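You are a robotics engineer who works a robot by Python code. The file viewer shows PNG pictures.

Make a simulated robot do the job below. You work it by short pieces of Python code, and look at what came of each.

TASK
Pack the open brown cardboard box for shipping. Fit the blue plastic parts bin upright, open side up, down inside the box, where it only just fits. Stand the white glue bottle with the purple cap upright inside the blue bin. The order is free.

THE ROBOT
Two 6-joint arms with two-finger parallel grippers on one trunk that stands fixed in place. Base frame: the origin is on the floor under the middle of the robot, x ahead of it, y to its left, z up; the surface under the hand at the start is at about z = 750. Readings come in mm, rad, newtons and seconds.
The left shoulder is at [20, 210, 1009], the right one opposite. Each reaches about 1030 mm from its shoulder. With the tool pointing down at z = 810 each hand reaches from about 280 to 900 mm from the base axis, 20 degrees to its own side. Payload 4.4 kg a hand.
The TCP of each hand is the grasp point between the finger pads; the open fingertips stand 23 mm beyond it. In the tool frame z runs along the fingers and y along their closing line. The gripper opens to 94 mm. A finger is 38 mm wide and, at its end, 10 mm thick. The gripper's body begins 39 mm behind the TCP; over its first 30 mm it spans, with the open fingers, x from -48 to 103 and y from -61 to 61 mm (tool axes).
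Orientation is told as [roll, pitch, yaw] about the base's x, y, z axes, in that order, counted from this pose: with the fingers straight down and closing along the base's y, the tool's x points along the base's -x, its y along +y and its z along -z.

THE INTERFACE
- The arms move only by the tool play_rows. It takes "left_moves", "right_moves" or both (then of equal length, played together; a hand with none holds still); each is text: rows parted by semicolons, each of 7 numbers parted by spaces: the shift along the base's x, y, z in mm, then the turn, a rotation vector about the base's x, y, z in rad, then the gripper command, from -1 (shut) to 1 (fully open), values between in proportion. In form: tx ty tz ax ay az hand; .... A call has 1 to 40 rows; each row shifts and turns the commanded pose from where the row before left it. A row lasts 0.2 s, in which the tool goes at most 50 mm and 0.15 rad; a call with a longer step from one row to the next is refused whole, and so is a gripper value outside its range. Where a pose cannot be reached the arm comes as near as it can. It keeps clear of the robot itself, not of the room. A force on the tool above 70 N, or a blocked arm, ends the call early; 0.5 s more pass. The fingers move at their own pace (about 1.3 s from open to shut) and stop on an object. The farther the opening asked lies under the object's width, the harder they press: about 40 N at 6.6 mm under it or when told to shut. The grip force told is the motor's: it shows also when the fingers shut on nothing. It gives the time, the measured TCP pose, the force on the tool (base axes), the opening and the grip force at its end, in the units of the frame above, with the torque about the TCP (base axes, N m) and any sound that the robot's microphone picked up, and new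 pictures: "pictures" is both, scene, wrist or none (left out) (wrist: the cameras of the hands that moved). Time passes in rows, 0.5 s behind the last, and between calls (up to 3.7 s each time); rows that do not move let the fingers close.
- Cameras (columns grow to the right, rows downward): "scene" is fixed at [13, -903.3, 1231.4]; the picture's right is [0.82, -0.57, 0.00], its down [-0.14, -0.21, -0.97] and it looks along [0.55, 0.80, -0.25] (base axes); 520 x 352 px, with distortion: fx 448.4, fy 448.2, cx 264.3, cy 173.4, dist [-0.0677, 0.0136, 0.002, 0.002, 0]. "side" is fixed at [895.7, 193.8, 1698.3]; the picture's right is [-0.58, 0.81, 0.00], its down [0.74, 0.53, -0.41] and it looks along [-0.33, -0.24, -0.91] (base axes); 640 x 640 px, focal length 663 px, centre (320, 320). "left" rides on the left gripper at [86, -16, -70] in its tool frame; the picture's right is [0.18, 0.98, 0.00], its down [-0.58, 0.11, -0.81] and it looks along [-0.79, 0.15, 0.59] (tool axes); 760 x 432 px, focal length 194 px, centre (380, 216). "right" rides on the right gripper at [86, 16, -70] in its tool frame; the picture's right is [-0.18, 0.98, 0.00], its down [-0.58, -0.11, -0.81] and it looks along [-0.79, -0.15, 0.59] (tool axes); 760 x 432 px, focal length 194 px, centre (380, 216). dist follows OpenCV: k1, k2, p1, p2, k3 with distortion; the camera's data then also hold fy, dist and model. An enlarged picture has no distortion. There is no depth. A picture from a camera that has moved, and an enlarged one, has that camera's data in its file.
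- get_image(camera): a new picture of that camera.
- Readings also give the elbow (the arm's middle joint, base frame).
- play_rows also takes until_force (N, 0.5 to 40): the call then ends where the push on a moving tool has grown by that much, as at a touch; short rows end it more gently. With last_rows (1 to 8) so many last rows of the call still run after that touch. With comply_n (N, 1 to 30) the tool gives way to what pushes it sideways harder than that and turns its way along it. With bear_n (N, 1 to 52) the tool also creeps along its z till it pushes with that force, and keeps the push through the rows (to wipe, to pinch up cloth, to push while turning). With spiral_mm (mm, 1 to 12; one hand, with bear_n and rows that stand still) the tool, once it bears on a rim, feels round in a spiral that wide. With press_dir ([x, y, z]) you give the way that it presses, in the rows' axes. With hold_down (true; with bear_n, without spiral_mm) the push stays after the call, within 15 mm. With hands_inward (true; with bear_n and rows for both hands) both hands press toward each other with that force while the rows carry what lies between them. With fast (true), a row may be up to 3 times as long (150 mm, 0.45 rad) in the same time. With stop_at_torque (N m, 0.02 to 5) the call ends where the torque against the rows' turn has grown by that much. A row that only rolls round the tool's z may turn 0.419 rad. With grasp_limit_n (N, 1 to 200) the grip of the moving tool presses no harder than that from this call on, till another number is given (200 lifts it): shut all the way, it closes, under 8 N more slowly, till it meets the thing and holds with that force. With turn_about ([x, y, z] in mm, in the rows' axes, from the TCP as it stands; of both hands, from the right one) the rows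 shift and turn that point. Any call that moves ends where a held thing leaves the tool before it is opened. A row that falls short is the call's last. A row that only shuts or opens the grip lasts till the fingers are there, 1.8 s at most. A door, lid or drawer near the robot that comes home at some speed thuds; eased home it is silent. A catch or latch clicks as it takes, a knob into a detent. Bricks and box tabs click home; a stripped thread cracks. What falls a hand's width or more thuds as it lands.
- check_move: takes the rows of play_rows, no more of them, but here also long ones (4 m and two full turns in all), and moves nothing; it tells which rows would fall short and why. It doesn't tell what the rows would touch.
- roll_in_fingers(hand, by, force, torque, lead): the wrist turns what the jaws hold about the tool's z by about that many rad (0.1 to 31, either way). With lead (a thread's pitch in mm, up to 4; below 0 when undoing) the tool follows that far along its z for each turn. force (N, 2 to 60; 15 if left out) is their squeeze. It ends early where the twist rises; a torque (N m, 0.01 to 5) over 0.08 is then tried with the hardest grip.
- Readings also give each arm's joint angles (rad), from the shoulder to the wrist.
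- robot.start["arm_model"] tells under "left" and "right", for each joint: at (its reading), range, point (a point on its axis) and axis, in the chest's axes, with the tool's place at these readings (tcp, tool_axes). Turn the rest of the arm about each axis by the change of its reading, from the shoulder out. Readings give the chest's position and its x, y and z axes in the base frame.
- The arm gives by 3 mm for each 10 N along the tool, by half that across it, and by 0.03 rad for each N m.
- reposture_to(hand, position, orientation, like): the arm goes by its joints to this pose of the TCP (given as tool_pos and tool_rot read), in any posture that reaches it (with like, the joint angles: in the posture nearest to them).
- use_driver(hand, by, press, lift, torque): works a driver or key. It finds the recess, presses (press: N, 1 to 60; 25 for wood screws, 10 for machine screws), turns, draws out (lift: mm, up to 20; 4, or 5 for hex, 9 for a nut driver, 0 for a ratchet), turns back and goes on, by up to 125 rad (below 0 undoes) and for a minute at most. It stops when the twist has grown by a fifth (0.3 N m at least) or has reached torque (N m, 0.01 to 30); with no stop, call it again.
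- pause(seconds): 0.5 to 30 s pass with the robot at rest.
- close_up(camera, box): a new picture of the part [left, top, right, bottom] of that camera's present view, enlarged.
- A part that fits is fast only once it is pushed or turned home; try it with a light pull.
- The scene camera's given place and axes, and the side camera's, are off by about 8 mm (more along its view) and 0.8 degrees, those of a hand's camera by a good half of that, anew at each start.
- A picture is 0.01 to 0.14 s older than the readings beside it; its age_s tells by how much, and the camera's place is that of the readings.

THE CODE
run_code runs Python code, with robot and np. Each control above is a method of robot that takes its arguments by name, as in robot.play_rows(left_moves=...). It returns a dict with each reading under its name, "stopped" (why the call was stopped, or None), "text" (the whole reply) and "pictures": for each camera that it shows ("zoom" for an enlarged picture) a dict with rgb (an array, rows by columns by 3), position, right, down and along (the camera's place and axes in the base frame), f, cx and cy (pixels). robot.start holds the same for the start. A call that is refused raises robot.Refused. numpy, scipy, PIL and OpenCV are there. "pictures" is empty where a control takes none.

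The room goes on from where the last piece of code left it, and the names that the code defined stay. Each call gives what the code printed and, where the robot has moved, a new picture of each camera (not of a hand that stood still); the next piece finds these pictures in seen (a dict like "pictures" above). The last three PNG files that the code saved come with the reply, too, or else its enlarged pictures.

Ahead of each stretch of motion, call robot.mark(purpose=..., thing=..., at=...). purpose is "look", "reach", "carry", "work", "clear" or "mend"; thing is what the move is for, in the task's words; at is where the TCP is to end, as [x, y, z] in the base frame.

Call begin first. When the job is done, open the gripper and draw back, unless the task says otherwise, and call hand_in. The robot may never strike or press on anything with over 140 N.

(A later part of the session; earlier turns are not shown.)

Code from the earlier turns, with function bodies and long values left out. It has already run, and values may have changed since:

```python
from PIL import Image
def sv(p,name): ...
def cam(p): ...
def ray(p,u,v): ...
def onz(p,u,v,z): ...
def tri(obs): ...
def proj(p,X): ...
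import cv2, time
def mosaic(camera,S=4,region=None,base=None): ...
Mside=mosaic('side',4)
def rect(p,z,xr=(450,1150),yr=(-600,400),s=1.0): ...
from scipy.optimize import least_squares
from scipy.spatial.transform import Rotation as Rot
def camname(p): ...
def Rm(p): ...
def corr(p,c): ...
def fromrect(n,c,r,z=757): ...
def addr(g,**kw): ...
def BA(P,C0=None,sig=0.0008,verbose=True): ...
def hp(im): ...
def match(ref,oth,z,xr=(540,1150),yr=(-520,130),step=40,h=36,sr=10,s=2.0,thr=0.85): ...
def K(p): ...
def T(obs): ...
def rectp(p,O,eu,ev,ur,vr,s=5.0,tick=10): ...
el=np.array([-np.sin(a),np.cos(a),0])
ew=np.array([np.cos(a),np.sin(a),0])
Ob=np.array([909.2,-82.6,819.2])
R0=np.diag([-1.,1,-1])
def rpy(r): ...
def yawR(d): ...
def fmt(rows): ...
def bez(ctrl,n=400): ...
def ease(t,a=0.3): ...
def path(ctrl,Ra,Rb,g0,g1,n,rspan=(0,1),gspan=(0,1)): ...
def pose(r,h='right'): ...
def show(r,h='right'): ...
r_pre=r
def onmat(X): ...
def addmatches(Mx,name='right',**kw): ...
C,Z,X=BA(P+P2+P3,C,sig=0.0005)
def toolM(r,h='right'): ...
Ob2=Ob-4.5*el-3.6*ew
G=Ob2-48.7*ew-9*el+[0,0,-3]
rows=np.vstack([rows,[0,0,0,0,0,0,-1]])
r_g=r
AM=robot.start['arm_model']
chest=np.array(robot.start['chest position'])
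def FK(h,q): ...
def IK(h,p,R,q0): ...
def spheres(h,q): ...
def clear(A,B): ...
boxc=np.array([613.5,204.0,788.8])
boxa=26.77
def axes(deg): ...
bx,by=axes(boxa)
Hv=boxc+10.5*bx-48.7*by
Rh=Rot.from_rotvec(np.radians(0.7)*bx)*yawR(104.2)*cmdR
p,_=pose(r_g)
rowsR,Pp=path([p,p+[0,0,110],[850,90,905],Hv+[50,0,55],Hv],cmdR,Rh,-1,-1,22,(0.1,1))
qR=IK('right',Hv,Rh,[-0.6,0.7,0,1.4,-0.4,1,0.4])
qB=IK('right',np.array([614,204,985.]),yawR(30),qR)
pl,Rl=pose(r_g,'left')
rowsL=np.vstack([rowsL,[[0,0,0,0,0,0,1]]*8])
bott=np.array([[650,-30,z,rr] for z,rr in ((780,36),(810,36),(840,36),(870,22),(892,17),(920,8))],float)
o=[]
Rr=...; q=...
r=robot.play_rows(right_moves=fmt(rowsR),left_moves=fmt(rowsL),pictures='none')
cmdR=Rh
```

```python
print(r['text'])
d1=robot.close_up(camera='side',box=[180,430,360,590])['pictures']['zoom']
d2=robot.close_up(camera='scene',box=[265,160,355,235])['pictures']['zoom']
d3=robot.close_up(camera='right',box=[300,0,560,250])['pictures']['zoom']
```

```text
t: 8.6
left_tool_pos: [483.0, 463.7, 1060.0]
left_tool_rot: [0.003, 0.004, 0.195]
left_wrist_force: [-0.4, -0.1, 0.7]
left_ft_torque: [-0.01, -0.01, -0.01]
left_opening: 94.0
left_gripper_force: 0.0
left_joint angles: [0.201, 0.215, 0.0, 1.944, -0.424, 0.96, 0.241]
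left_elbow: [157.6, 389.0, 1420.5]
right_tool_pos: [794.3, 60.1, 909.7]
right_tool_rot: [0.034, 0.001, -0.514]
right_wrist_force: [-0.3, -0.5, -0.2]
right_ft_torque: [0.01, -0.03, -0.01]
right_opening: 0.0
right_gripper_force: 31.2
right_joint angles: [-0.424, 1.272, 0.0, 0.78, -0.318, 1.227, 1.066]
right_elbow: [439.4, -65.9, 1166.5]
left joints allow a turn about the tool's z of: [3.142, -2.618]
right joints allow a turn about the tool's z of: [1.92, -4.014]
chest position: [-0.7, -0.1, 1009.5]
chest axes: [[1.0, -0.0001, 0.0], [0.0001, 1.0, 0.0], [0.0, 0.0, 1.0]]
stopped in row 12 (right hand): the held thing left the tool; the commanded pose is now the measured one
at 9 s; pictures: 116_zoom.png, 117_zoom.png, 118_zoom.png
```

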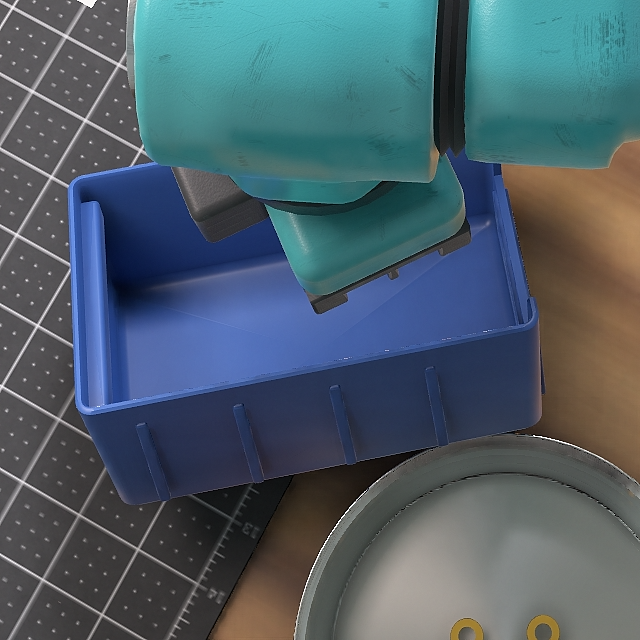

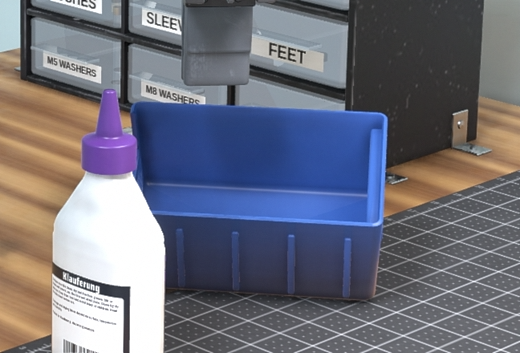

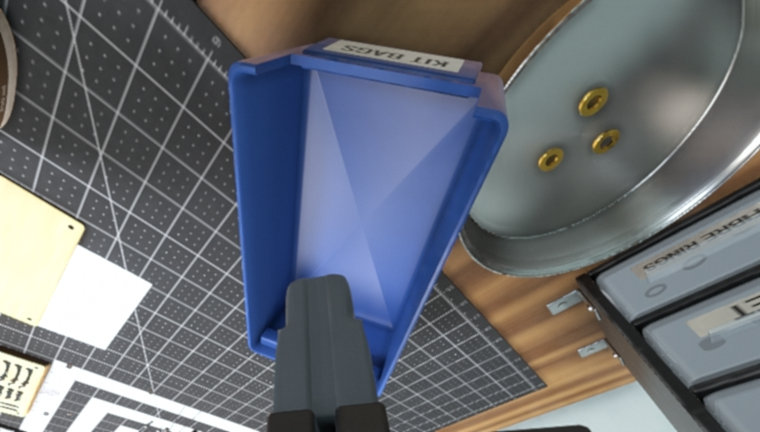

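```python
cs={'nb':[(d1,74,179),(d2,382,222),(d3,250,349)],
'fb':[(d1,80,411),(d2,386,114),(d3,383,392)],
'ff':[(d1,532,325),(d2,133,103),(d3,505,114)],
}
for k,o in cs.items(): print(k,*T(o))
d4=robot.close_up(camera='left',box=[50,100,270,220])['pictures']['zoom']
d5=robot.close_up(camera='side',box=[180,430,360,590])['pictures']['zoom']
d6=robot.close_up(camera='side',box=[245,490,395,640])['pictures']['zoom']
ex,ey=np.eye(3)[:2]
Image.fromarray(np.hstack([rectp(K(p),[880,190,785],ey,ex,(-100,100),(-100,100),3.0) for p in (Mside,d6)])).save('a.png')
sv(d4,'b.png');sv(d5,'c.png')
```

```text
nb [849.6 -31.  817.7] [5.5, 3.6, 7.1]
fb [910.5  34.6 858.1] [7.5, 4.4, 9.3]
ff [795.8 141.1 857.4] [4.3, 3.5, 5.6]
at 9 s; pictures: a.png, b.png, c.png
```

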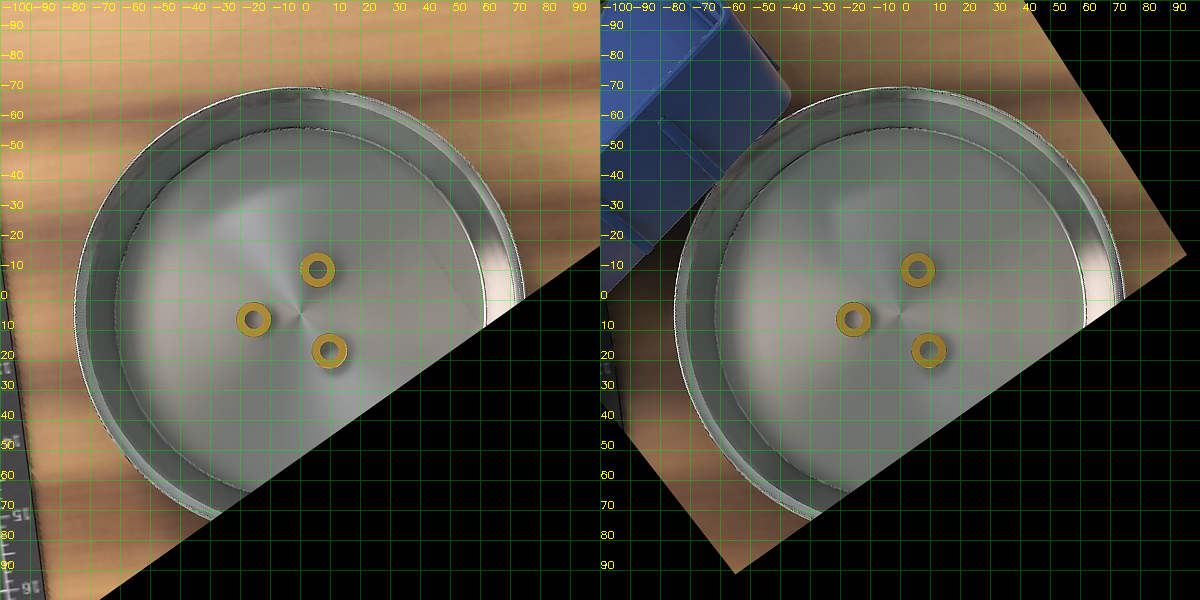

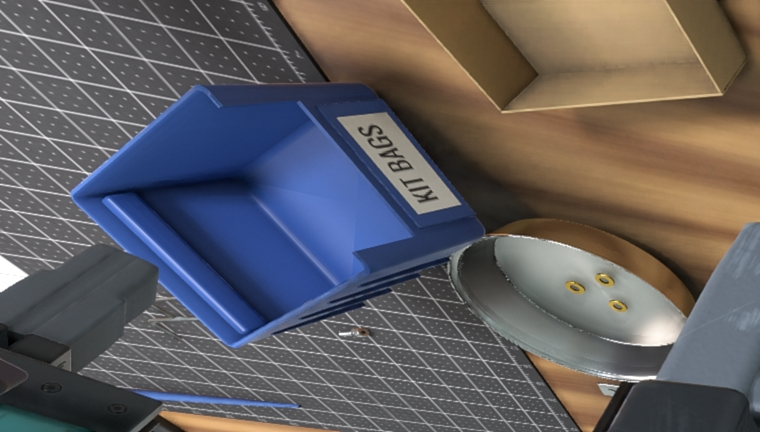

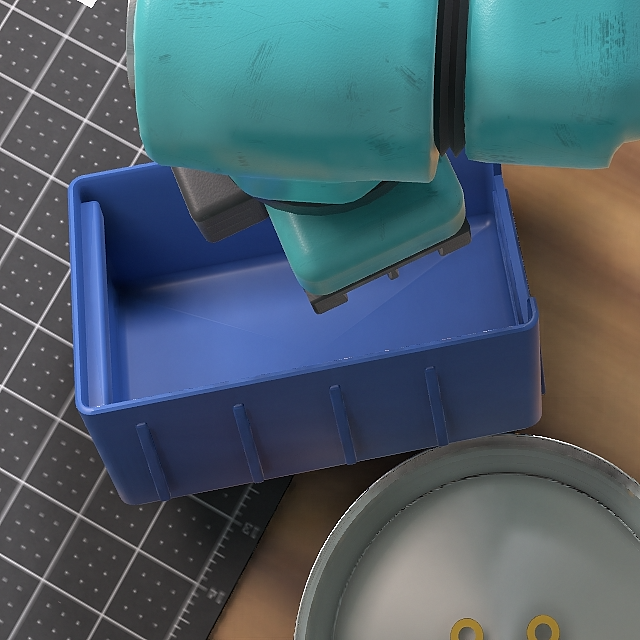

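```python
r=robot.pause(seconds=0.5); print(r['text']); r_m=r
d1=robot.close_up(camera='side',box=[180,430,360,610])['pictures']['zoom']
d2=robot.close_up(camera='scene',box=[265,160,355,235])['pictures']['zoom']
d3=robot.close_up(camera='right',box=[300,0,560,250])['pictures']['zoom']
```

```text
t: 9.1
left_tool_pos: [483.0, 463.5, 1060.0]
left_tool_rot: [0.003, 0.004, 0.195]
left_wrist_force: [0.2, -0.1, 0.2]
left_mean force: [-0.51, 0.01, 0.15]
left_ft_torque: [0.0, -0.01, 0.02]
left_opening: 94.0
left_gripper_force: 0.0
left_joint angles: [0.199, 0.215, 0.0, 1.944, -0.426, 0.958, 0.241]
left_elbow: [157.6, 389.0, 1420.5]
right_tool_pos: [794.2, 60.2, 909.8]
right_tool_rot: [0.034, 0.003, -0.516]
right_wrist_force: [-0.5, -0.1, -0.5]
right_mean force: [-0.41, 0.24, -0.09]
right_ft_torque: [0.0, 0.0, -0.01]
right_opening: 0.0
right_gripper_force: 31.0
right_joint angles: [-0.424, 1.272, 0.0, 0.778, -0.316, 1.229, 1.066]
right_elbow: [439.4, -65.9, 1166.5]
chest position: [-0.7, -0.1, 1009.5]
chest axes: [[1.0, 0.0, 0.0], [0.0, 1.0, 0.0], [0.0, 0.0, 1.0]]
at 9 s; pictures: scene, side, 123_zoom.png, 124_zoom.png, 125_zoom.png
```

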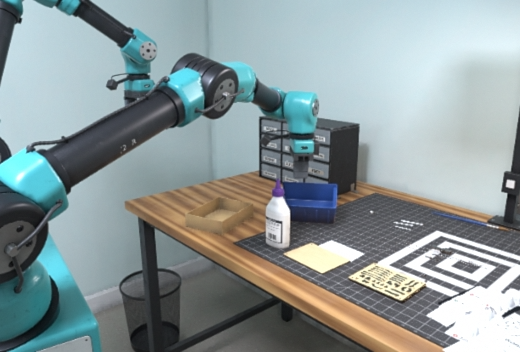

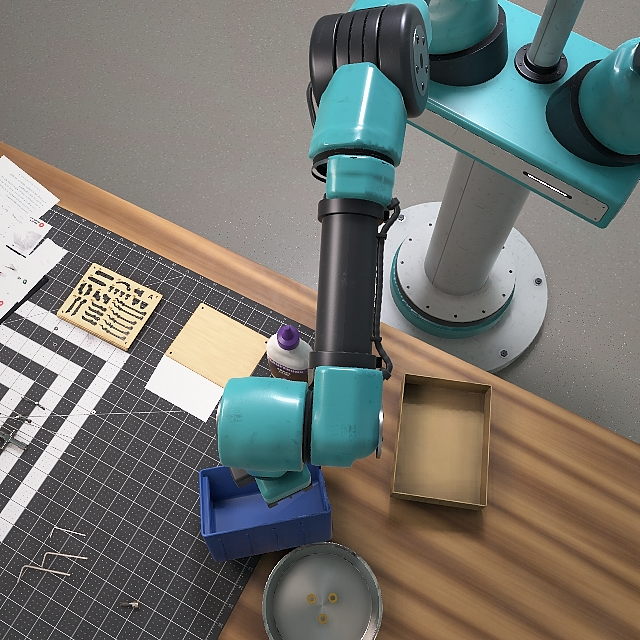

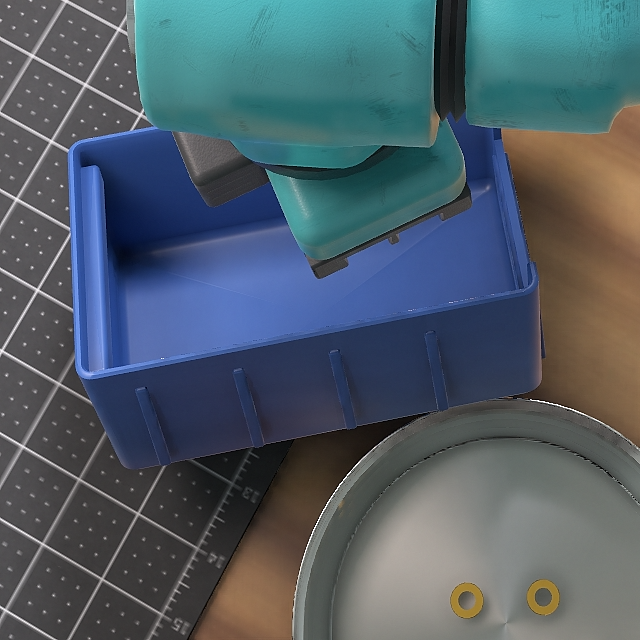

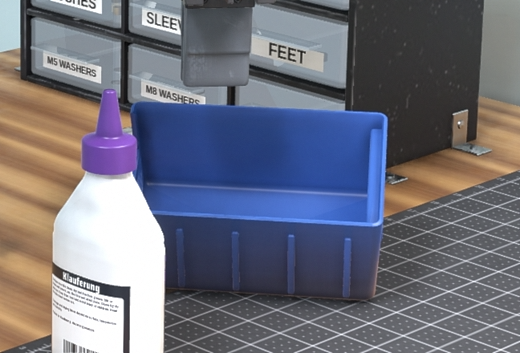

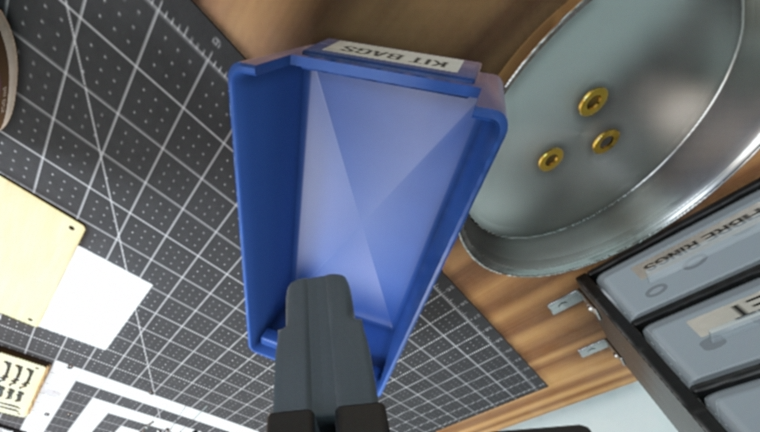

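```python
print(camname(d3))
def zoom(camera,box):
    p=robot.close_up(camera=camera,box=box)['pictures']['zoom']; p=dict(p); p['name']=camera; return p
def K(p): return corr(p,C[p.get('name') or camname(p)])
d3=dict(d3,name='right'); d4=zoom('left',[50,100,270,220])
cs={'nb':[(d1,74,143),(d2,382,222),(d3,250,349),(d4,73,195)],
'fb':[(d1,80,376),(d2,386,114),(d3,383,392),(d4,234,345)],
'ff':[(d1,532,289),(d2,133,103),(d3,505,114),(d4,369,267)],
'nf':[(d3,232,66),(d4,198,86)]}
W={}
for k,o in cs.items(): W[k],e=T(o); print(k,W[k],e)
Lm={'nb':[-48,-77.6,0],'fb':[48,-77.6,0],'ff':[48,77.6,0],'nf':[-48,77.6,0]}
def kabsch(A,B):
    A=np.array(A,float);B=np.array(B,float)
    R,_=Rot.align_vectors(B-B.mean(0),A-A.mean(0)); return B.mean(0)-R.apply(A.mean(0)),R
O,RB=kabsch([Lm[k] for k in W],[W[k] for k in W]); print(O,RB.as_euler('xyz',degrees=True))
def views(O,RB,ps,name='a.png',s=4.0):
    M=RB.as_matrix(); ims=[rectp(K(p),O,M[:,1],M[:,0],(-100,100),(-70,70),s) for p in ps]
    if len(ims)%2: ims.append(ims[0]*0)
    Image.fromarray(np.vstack([np.hstack(ims[i:i+2]) for i in range(0,len(ims),2)])).save(name)
views(O,RB,(d1,d2,d3,d4))
```

```text
left
nb [844.  -34.7 814.6] [0.9, 2.0, 1.4, 1.2]
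fb [905.8  29.2 854.3] [1.0, 1.7, 2.7, 1.5]
ff [792.  136.7 854.8] [2.1, 1.3, 1.4, 0.6]
nf [731.   74.3 815.9] [0.0, 0.0]
[818.2  51.4 834.9] [  0.4 -24.   46.1]
at 9 s; pictures: a.png
```

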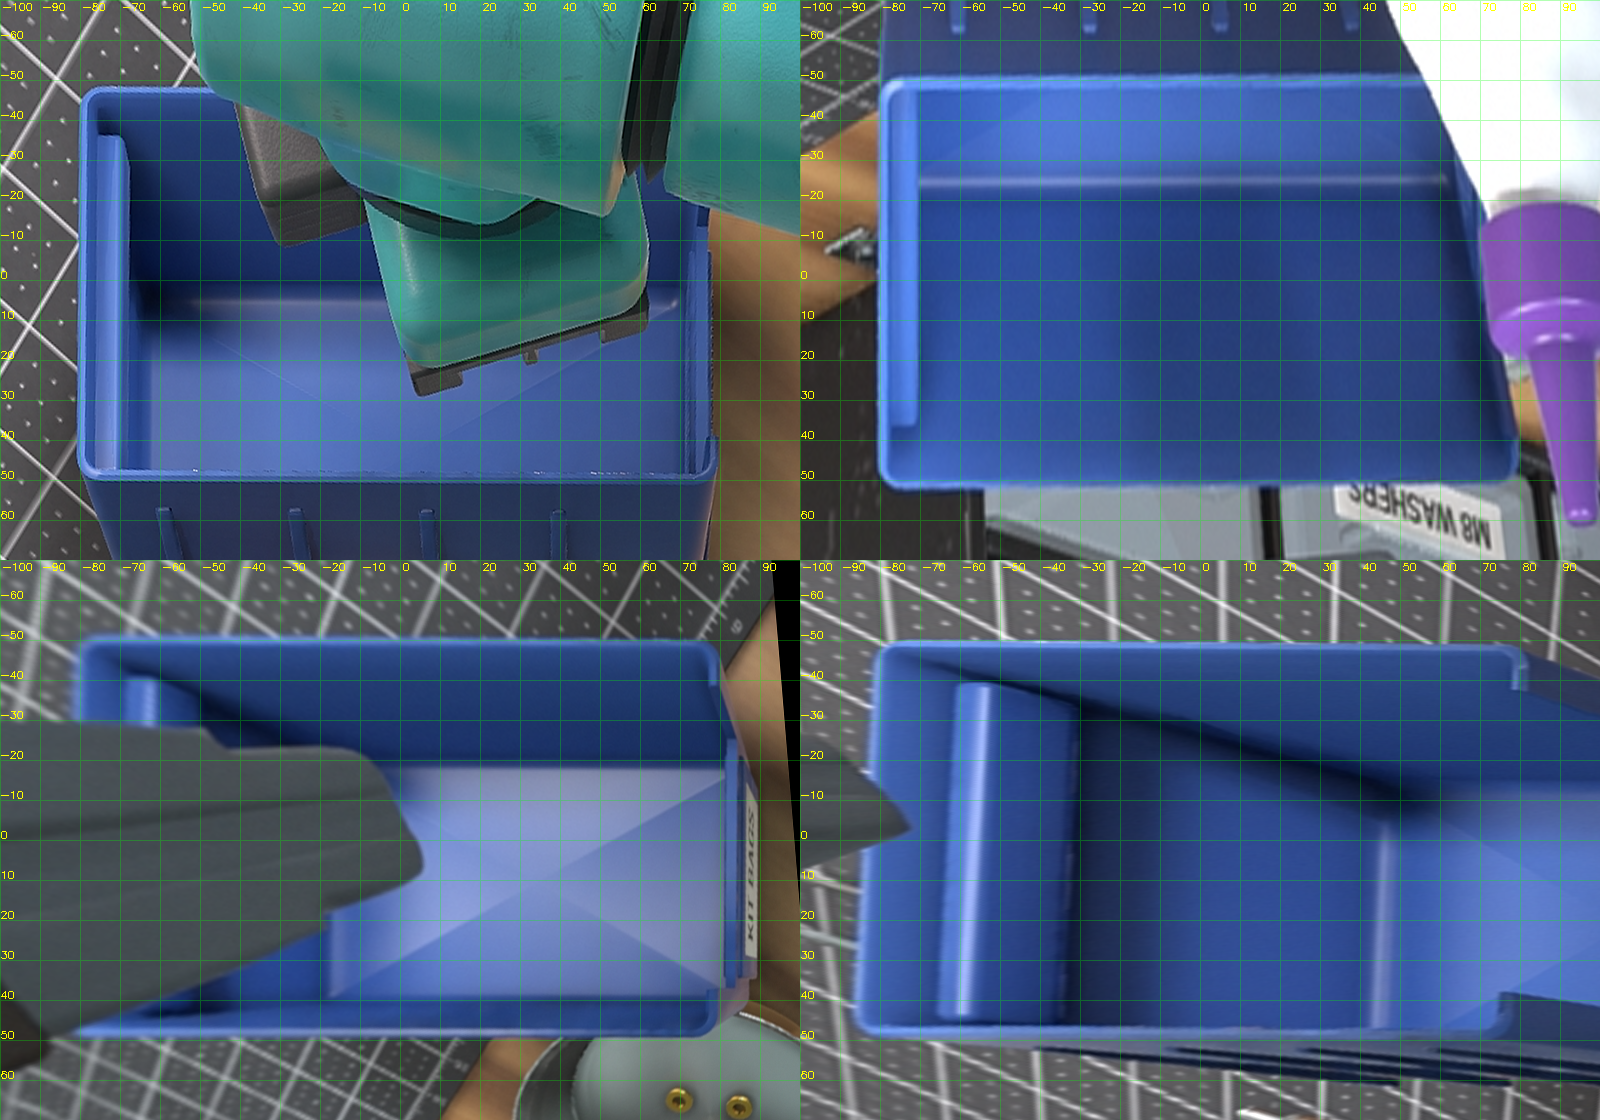

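```python
O=O+RB.apply([-0.5,-1.3,0.3])
Rg=RB*Rot.from_euler('y',2.6,degrees=True)*yawR(-90)
G=O+RB.apply([48,-10,-22]); up=Rg.apply([0,0,1.])
pre=G+62*up
p,Rc=pose(r_m)
rows,Pp=path([p,pre+18*up,pre],Rc,Rg,-1,-0.35,6,gspan=(0,0.5))
print(G,pre,up*100)
q=IK('right',G,Rg,r_m['right_joint angles']); print(q,clear(spheres('right',q),bott))
ck=robot.check_move(right_moves=fmt(np.vstack([rows,np.r_[-62*up,0,0,0,-0.35]])))['text']; print(ck)
if ck.startswith('every row'):
    robot.mark(purpose='mend',thing='blue plastic parts bin',at=[float(v) for v in G.round()])
    r=robot.play_rows(right_moves=fmt(rows),pictures='none'); show(r); r_p2=r
    e1=zoom('right',[200,0,520,260])
    views(O,RB,(e1,zoom('scene',[265,160,355,235])))
```

```text
max step 14.1 0.1
[862.5  81.3 834.3] [847.1  64.7 892. ] [-24.8 -26.8  93.1]
[-0.4  1.5 -0.   0.6 -0.2  0.9  1.2] 96.71649868254394
every row is in reach
t 10.7 stopped None
  tool_pos [847.6, 64.7, 891.0]
  tool_rot [0.369, 0.001, -0.765]
  wrist_force [-0.4, -0.3, -0.2]
  ft_torque [-0.02, -0.01, 0.01]
  opening [30.4]
  gripper_force [0.0]
  joint angles [-0.372, 1.288, 0.0, 0.771, -0.208, 0.885, 1.21]
  elbow [451.7, -82.6, 1149.9]
at 11 s; pictures: scene, right, side, a.png
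```

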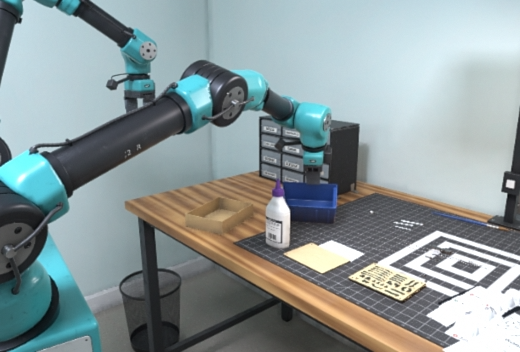

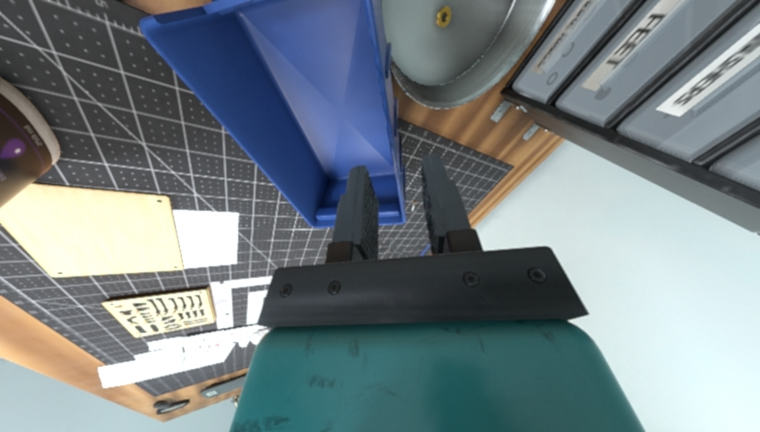

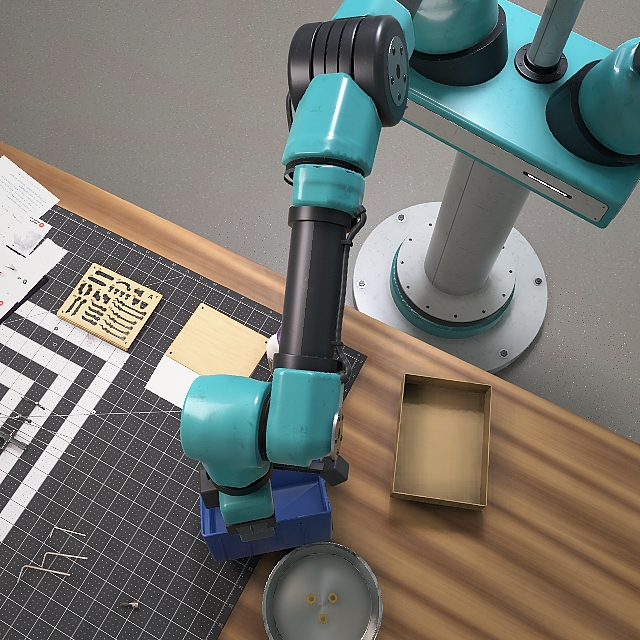

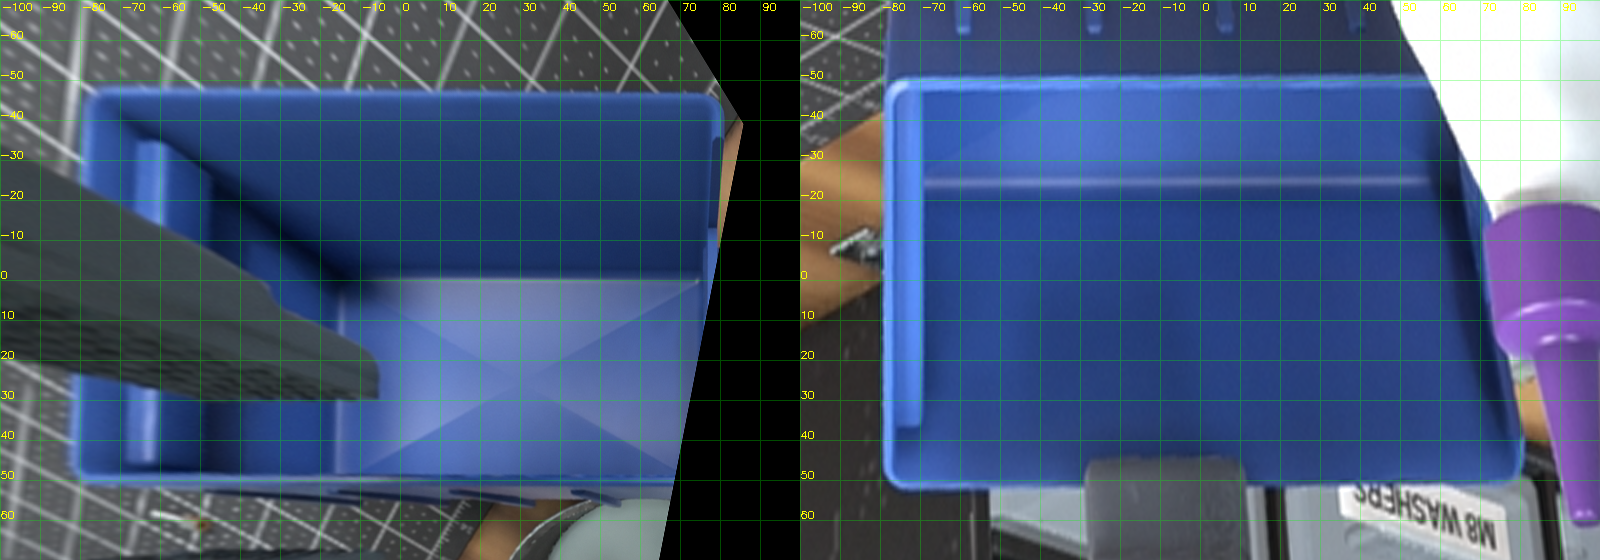

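```python
from scipy.spatial import ConvexHull
from scipy.ndimage import map_coordinates
def projN(p,X):
    d=X-p['position']; w=d@p['along']
    return np.c_[p['cx']+p['f']*(d@p['right'])/w,p['cy']+p['f']*(d@p['down'])/w],w
def loop(hw,hl,z,m=8,step=4):
    Pn=[];Tn=[]
    for s in (-1,1):
        for l in np.arange(-hl+m,hl-m+.1,step): Pn.append([s*hw,l,z]);Tn.append([0,1,0])
        for w in np.arange(-hw+m,hw-m+.1,step): Pn.append([w,s*hl,z]);Tn.append([1,0,0])
    return Pn,Tn
HW,HL,HH=49.8,79.8,69.7
a1,t1=loop(HW,HL,-0.3); a2,t2=loop(46.6,76.6,-HH+0.8)
a3=[];t3=[]
for sx in (-1,1):
    for sy in (-1,1):
        for f in np.linspace(0.1,0.85,10): a3.append([sx*(HW-5-3*f),sy*(HL-5-3*f),-HH*f]);t3.append([-3*sx/HH,-3*sy/HH,-1])
MP=np.array(a1+a2+a3,float);MT=np.array(t1+t2+t3,float);MR=np.r_[np.zeros(len(a1)+len(a2)),np.full(len(a3),5.0)]
MU=~((MP[:,1]>76)&(MR==0)); MW=np.r_[np.ones(len(a1)),np.full(len(a2),0.4),np.full(len(a3),0.6)]
def blue(p):
    im=p['rgb'].astype(np.float32); return (im[...,2]-0.5*(im[...,0]+im[...,1]))
def fitbin(O,RB,ps,out='a.png',rng=(5,3,2.5)):
    qs=[K(p) for p in ps]; bl=[cv2.GaussianBlur(blue(p),(0,0),0.8) for p in ps]
    for rg in rng:
        obs=[]
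        for q,b in zip(qs,bl):
            X=O+RB.apply(MP); Tw=RB.apply(MT)
            n3=np.cross(X-q['position'],Tw); n3/=np.linalg.norm(n3,axis=1)[:,None]
            n3*=np.sign(((X-(O+RB.apply([0,0,-35])))*n3).sum(1))[:,None]
            Xs=X+n3*MR[:,None]
            sil=((X@n3.T+MR[:,None]).max(0)-(Xs*n3).sum(1))<0.4
            ts=np.linspace(-rg-1.5,rg+1.5,61); o=[]
            for i in np.where(sil&MU)[0]:
                uv,w=projN(q,Xs[i]+ts[:,None]*n3[i])
                if w.min()<5 or uv.min()<2 or uv[:,0].max()>b.shape[1]-2 or uv[:,1].max()>b.shape[0]-2: continue
                v=map_coordinates(b,[uv[:,1]-.5,uv[:,0]-.5],order=1); g=-np.gradient(v)
                if v[-4:].max()>22 or v.max()<30: continue
                last=np.where(v>25)[0].max(); g[:max(0,last-14)]=0
                k=g.argmax(); sl=slice(max(0,k-5),k+6); gg=np.clip(g[sl],0,None); t=(ts[sl]*gg).sum()/gg.sum()
                if abs(t)>rg: continue
                o.append((i,n3[i],Xs[i]+t*n3[i]))
            obs.append(o)
        def res(x,split=False):
            R=Rot.from_rotvec(x[3:]/100)*RB; X=O+x[:3]+R.apply(MP)
            e=[np.array([MW[i]*((X[i]-Y)@n+MR[i]) for i,n,Y in o]) for o in obs]
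            return e if split else np.concatenate(e+[0.05*x])
        s=least_squares(res,np.zeros(6),loss='soft_l1',f_scale=0.4); e=res(s.x,True)
        O=O+s.x[:3]; RB=Rot.from_rotvec(s.x[3:]/100)*RB
    print('bin',O,np.round(RB.as_euler('xyz',degrees=True),2).tolist(),[(len(v),round(float(np.median(np.abs(v))),2)) for v in e if len(v)])
    if out:
        ims=[]
        for q,o in zip(qs,obs):
            im=q['rgb'].copy()
            uv,w=projN(q,O+RB.apply(MP[MR==0]))
            for u in uv[w>5]: cv2.circle(im,(int(u[0]),int(u[1])),1,(0,255,0),-1)
            for i,n,Y in o: u=proj(q,Y); cv2.circle(im,(int(u[0]),int(u[1])),1,(255,0,0),-1)
            c=np.zeros((640,760,3),np.uint8); c[:im.shape[0],:im.shape[1]]=im; ims.append(c)
        if len(ims)%2: ims.append(ims[0]*0)
        Image.fromarray(np.vstack([np.hstack(ims[i:i+2]) for i in range(0,len(ims),2)])).save(out)
    return O,RB
e1=zoom('right',[110,0,530,240]); e2=zoom('scene',[265,160,355,235]); e3=zoom('side',[180,430,360,590]); e4=zoom('left',[50,100,270,220])
O,RB=fitbin(O,RB,[e1,e2,e3,e4,d3])
_=fitbin(O,RB,[e1],None);_=fitbin(O,RB,[e2,e3],None)
```

```text
bin [818.1  50.3 835.3] [-0.41, -26.09, 46.11] [(68, 0.4), (53, 0.23), (42, 0.24), (67, 0.13), (90, 0.6)]
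bin [816.9  53.  837.3] [-0.97, -26.17, 46.65] [(81, 0.11)]
bin [819.7  52.  836.1] [0.02, -23.87, 46.17] [(55, 0.18), (40, 0.16)]
at 11 s; pictures: a.png
```

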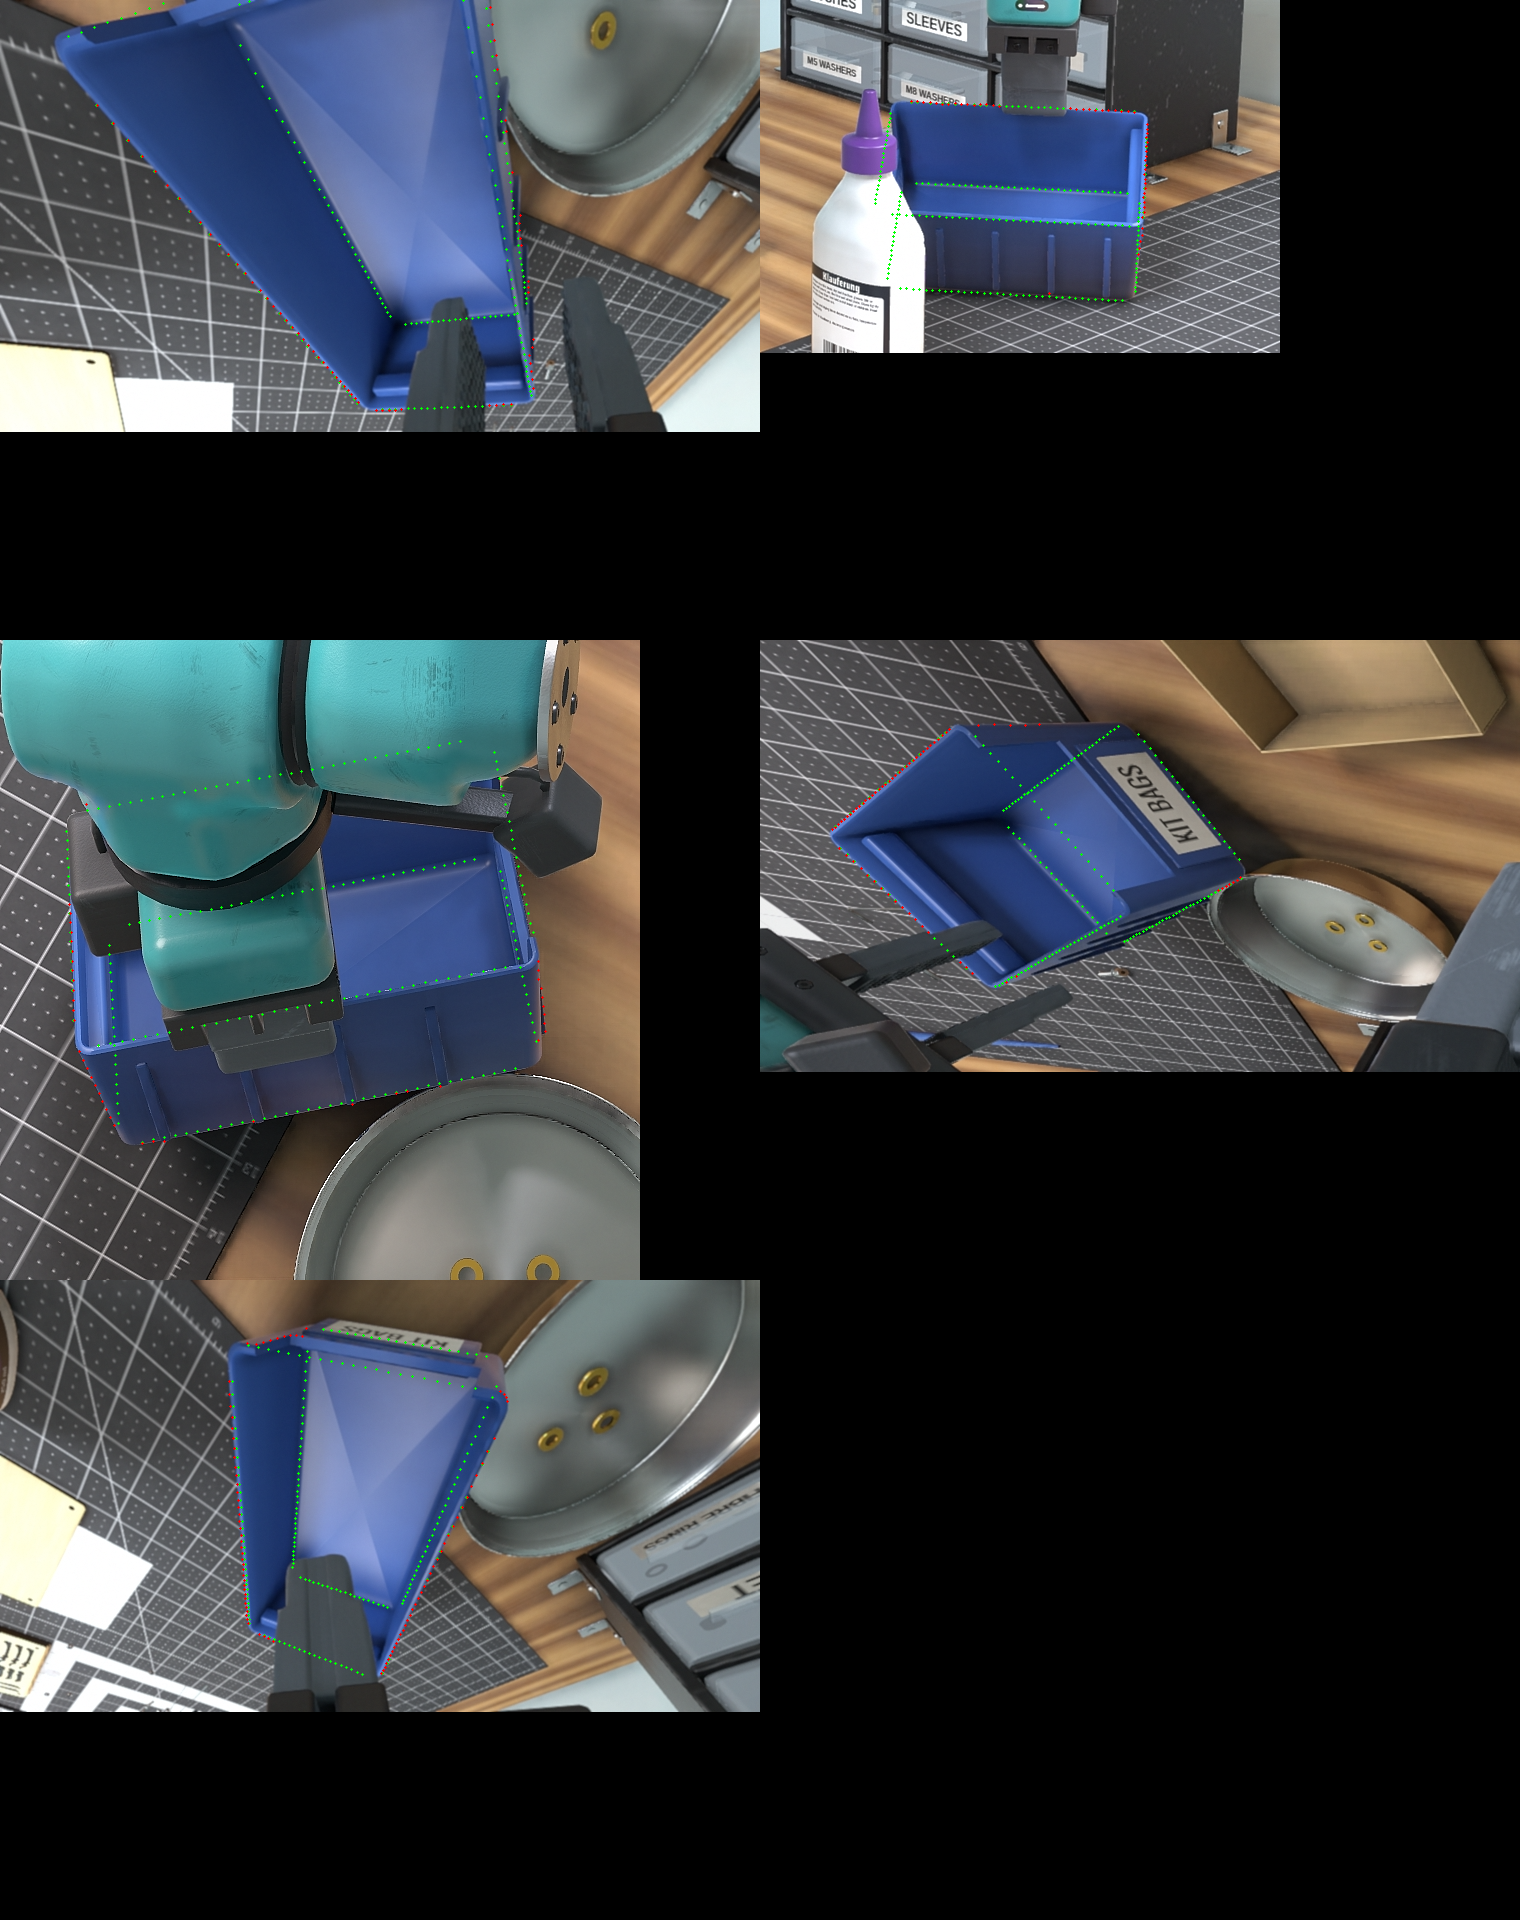

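```python
O=np.array([818.4,51.4,835.8]); RB=Rot.from_euler('xyz',[-0.1,-24.7,46.2],degrees=True)
Rg2=RB*Rot.from_euler('y',2.6,degrees=True)*yawR(-90)
G=O+RB.apply([48,-10,-22]); 
p,Rc=pose(r_p2)
rows,Pp=path([p,G],Rc,Rg2,-0.35,-0.55,6,gspan=(0.4,1))
rows=np.vstack([rows,[0,0,0,0,0,0,-0.55],[0,0,0,0,0,0,-1]])
robot.mark(purpose='mend',thing='blue plastic parts bin',at=[float(v) for v in G.round()])
r=robot.play_rows(right_moves=fmt(rows),pictures='none'); show(r); print(G); r_g2=r
f1=zoom('right',[0,0,460,270]); f2=zoom('scene',[265,160,355,235])
```

```text
max step 14.2 0.004
t 12.7 stopped None
  tool_pos [861.4, 81.8, 836.3]
  tool_rot [0.387, 0.005, -0.765]
  wrist_force [-0.3, -0.3, 0.2]
  ft_torque [0.07, -0.01, 0.03]
  opening [2.8]
  gripper_force [40.6]
  joint angles [-0.36, 1.429, 0.0, 0.602, -0.188, 0.894, 1.183]
  elbow [455.6, -63.9, 1091.1]
[862.2  82.6 835.9]
at 13 s; pictures: scene, right, side, 138_zoom.png, 139_zoom.png
```

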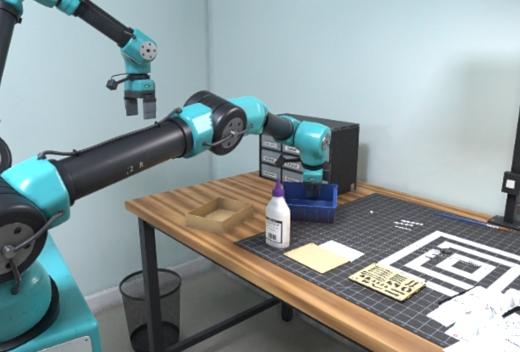

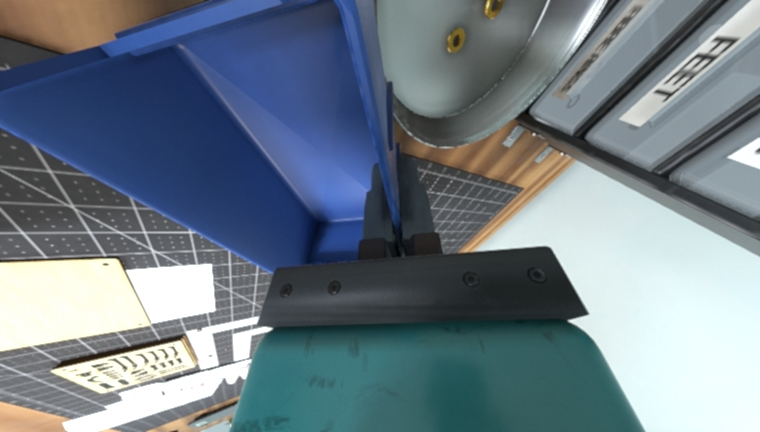

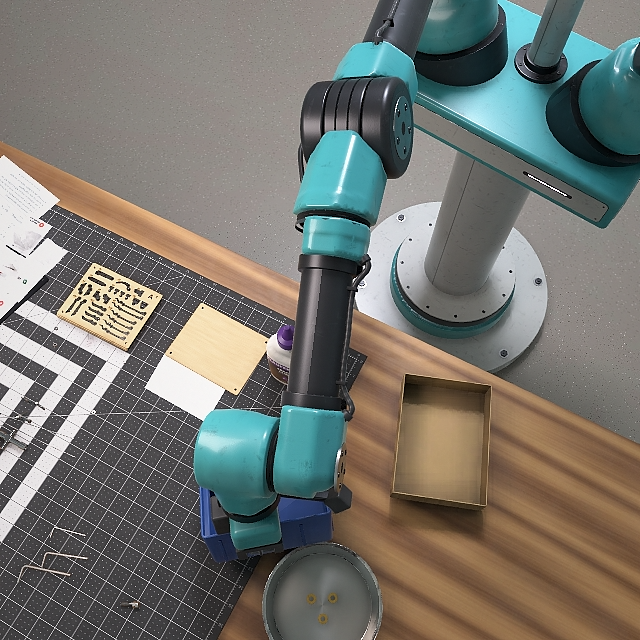

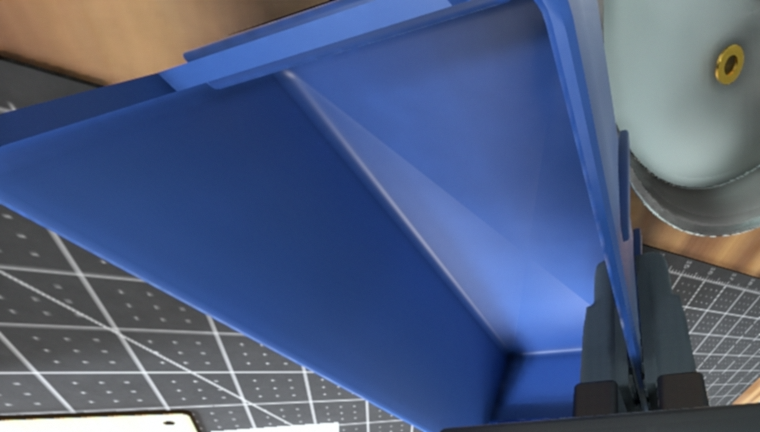

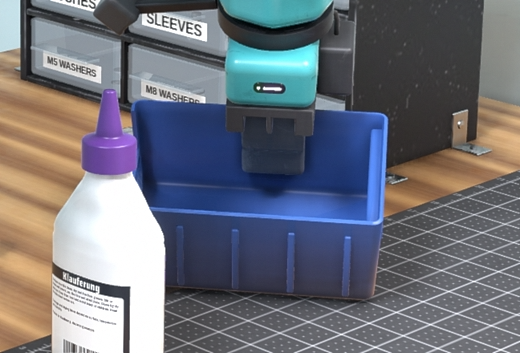

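```python
p,Rc=pose(r_g2)
Rrel=Rot.from_euler('y',2.6,degrees=True)*yawR(-90); trel=np.array([48,-10,-22.])
RBm=yawR(68); Om=np.array([745,112,878.])
pm=Om+RBm.apply(trel); Rmid=RBm*Rrel
rows,Pp=path([p,p+[-10,-8,32],pm+[40,-45,3],pm],Rc,Rmid,-1,-1,11,(0.1,1))
Rr=Rc
for row,pp in zip(rows,Pp[1:]):
    Rr=Rot.from_rotvec(row[3:6])*Rr; Rb=Rr*Rrel.inv(); Oo=pp-Rb.apply(trel); X=Oo+Rb.apply(MP)
    near=np.linalg.norm(X[:,:2]-[884,190],axis=1)<85
    print(pp,'low',X[:,2].min().round(),'over pan',X[near,2].min().round() if near.any() else None,'bottle',(np.linalg.norm(X[:,:2]-[650,-30],axis=1).min()-35).round())
ck=robot.check_move(right_moves=fmt(rows))['text']; print(ck)
if ck.startswith('every row'):
    robot.mark(purpose='carry',thing='blue plastic parts bin',at=[604.,246.,800.])
    r=robot.play_rows(right_moves=fmt(rows),pictures='none'); show(r); r_mid=r
    f3=zoom('right',[0,0,460,270])
    Image.fromarray(np.vstack([f1['rgb'],f3['rgb']])).save('a.png')
```

```text
max step 16.5 0.083
[860.6  81.3 838.6] low 756.0 over pan 796.0 bottle 93.0
[857.2  80.6 845.2] low 763.0 over pan 802.0 bottle 90.0
[848.5  83.4 853.5] low 774.0 over pan None bottle 83.0
[835.5  91.6 858.3] low 781.0 over pan None bottle 77.0
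[822.7 101.9 859.6] low 787.0 over pan None bottle 74.0
[810.5 113.  859.3] low 792.0 over pan None bottle 72.0
[798.7 124.5 858.4] low 796.0 over pan None bottle 73.0
[787.4 136.2 857.4] low 801.0 over pan None bottle 76.0
[778.9 145.3 856.6] low 805.0 over pan 879.0 bottle 79.0
[773.9 150.9 856.1] low 808.0 over pan 809.0 bottle 82.0
[772.3 152.8 856. ] low 809.0 over pan 809.0 bottle 82.0
every row is in reach
t 15.3 stopped None
  tool_pos [772.9, 153.3, 857.5]
  tool_rot [-0.041, -0.001, -0.383]
  wrist_force [-0.4, -0.2, -1.2]
  ft_torque [0.04, -0.02, 0.01]
  opening [2.8]
  gripper_force [40.2]
  joint angles [-0.52, 1.497, 0.0, 0.506, -0.335, 1.365, 1.012]
  elbow [429.3, 11.5, 1082.1]
at 15 s; pictures: scene, right, side, a.png
```

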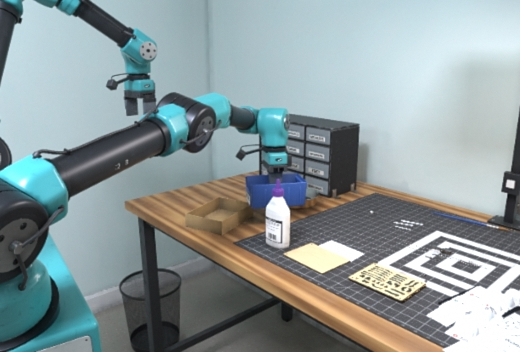

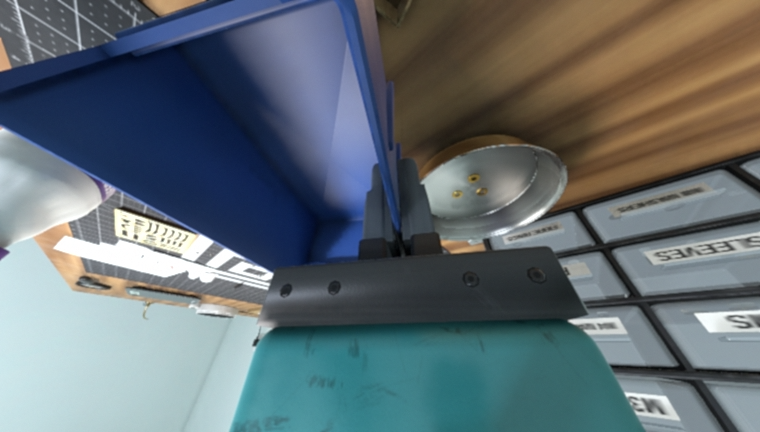

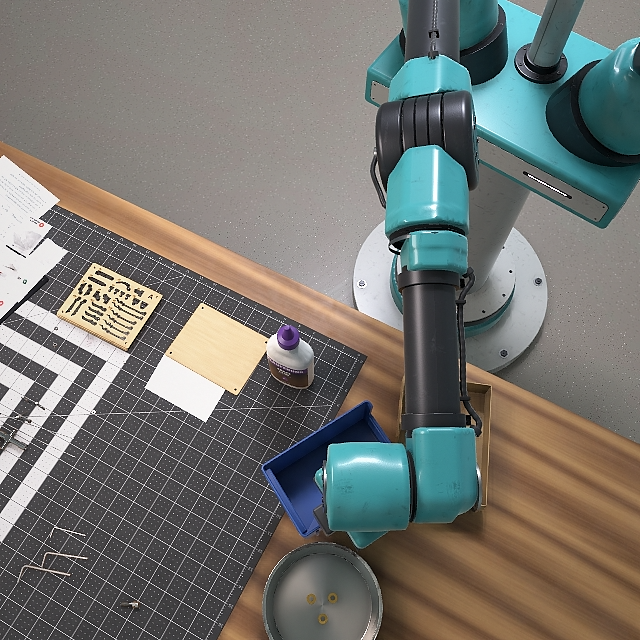

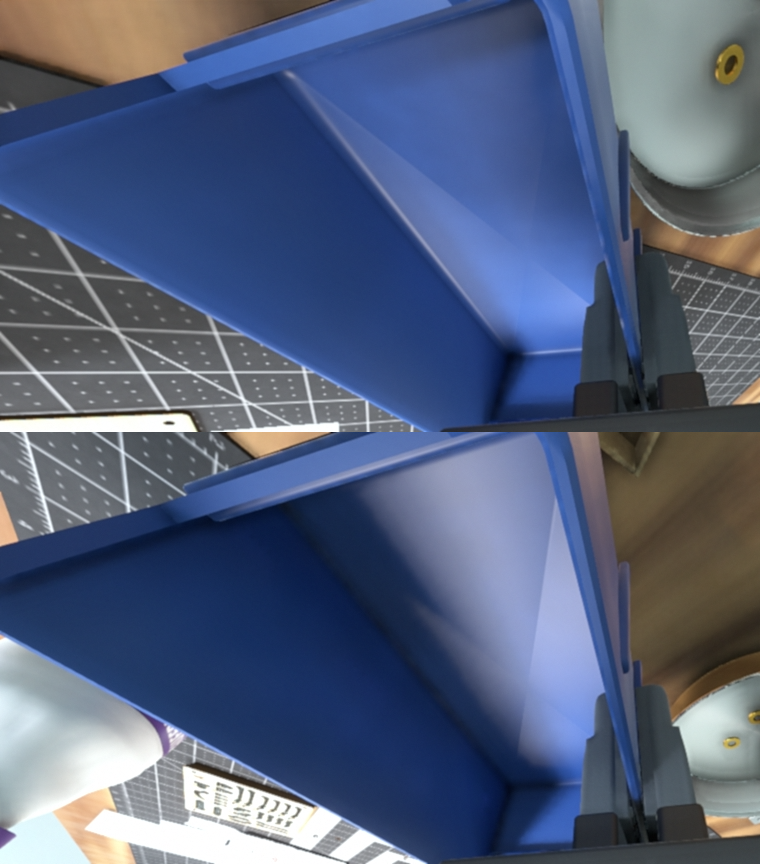

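```python
def zaround(camera,X,m=8):
    p=dict(robot.get_image(camera=camera)['pictures'][camera],name=camera)
    uv,w=projN(K(p),X); H,Wd=p['rgb'].shape[:2]
    b=[int(max(0,uv[:,0].min()-m)),int(max(0,uv[:,1].min()-m)),int(min(Wd,uv[:,0].max()+m)),int(min(H,uv[:,1].max()+m))]
    return zoom(camera,b)
p,Rc=pose(r_mid); RB=Rc*Rrel.inv(); O=p-RB.apply(trel); print(O,RB.as_euler('xyz',degrees=True))
hs=[zaround(c,O+RB.apply(MP)) for c in ('side','scene','left')]
O1,RB1=fitbin(O,RB,hs)
print(RB1.inv().apply(p-O1))
views(O1,RB1,hs+[f3],'b.png')
```

```text
[745.6 112.4 879.3] [-0.1 -0.3 68.1]
bin [747.7 114.4 878.6] [0.79, 0.77, 67.75] [(74, 0.23), (84, 0.22), (58, 0.26)]
[ 45.8  -8.9 -20.3]
at 15 s; pictures: a.png, b.png
```

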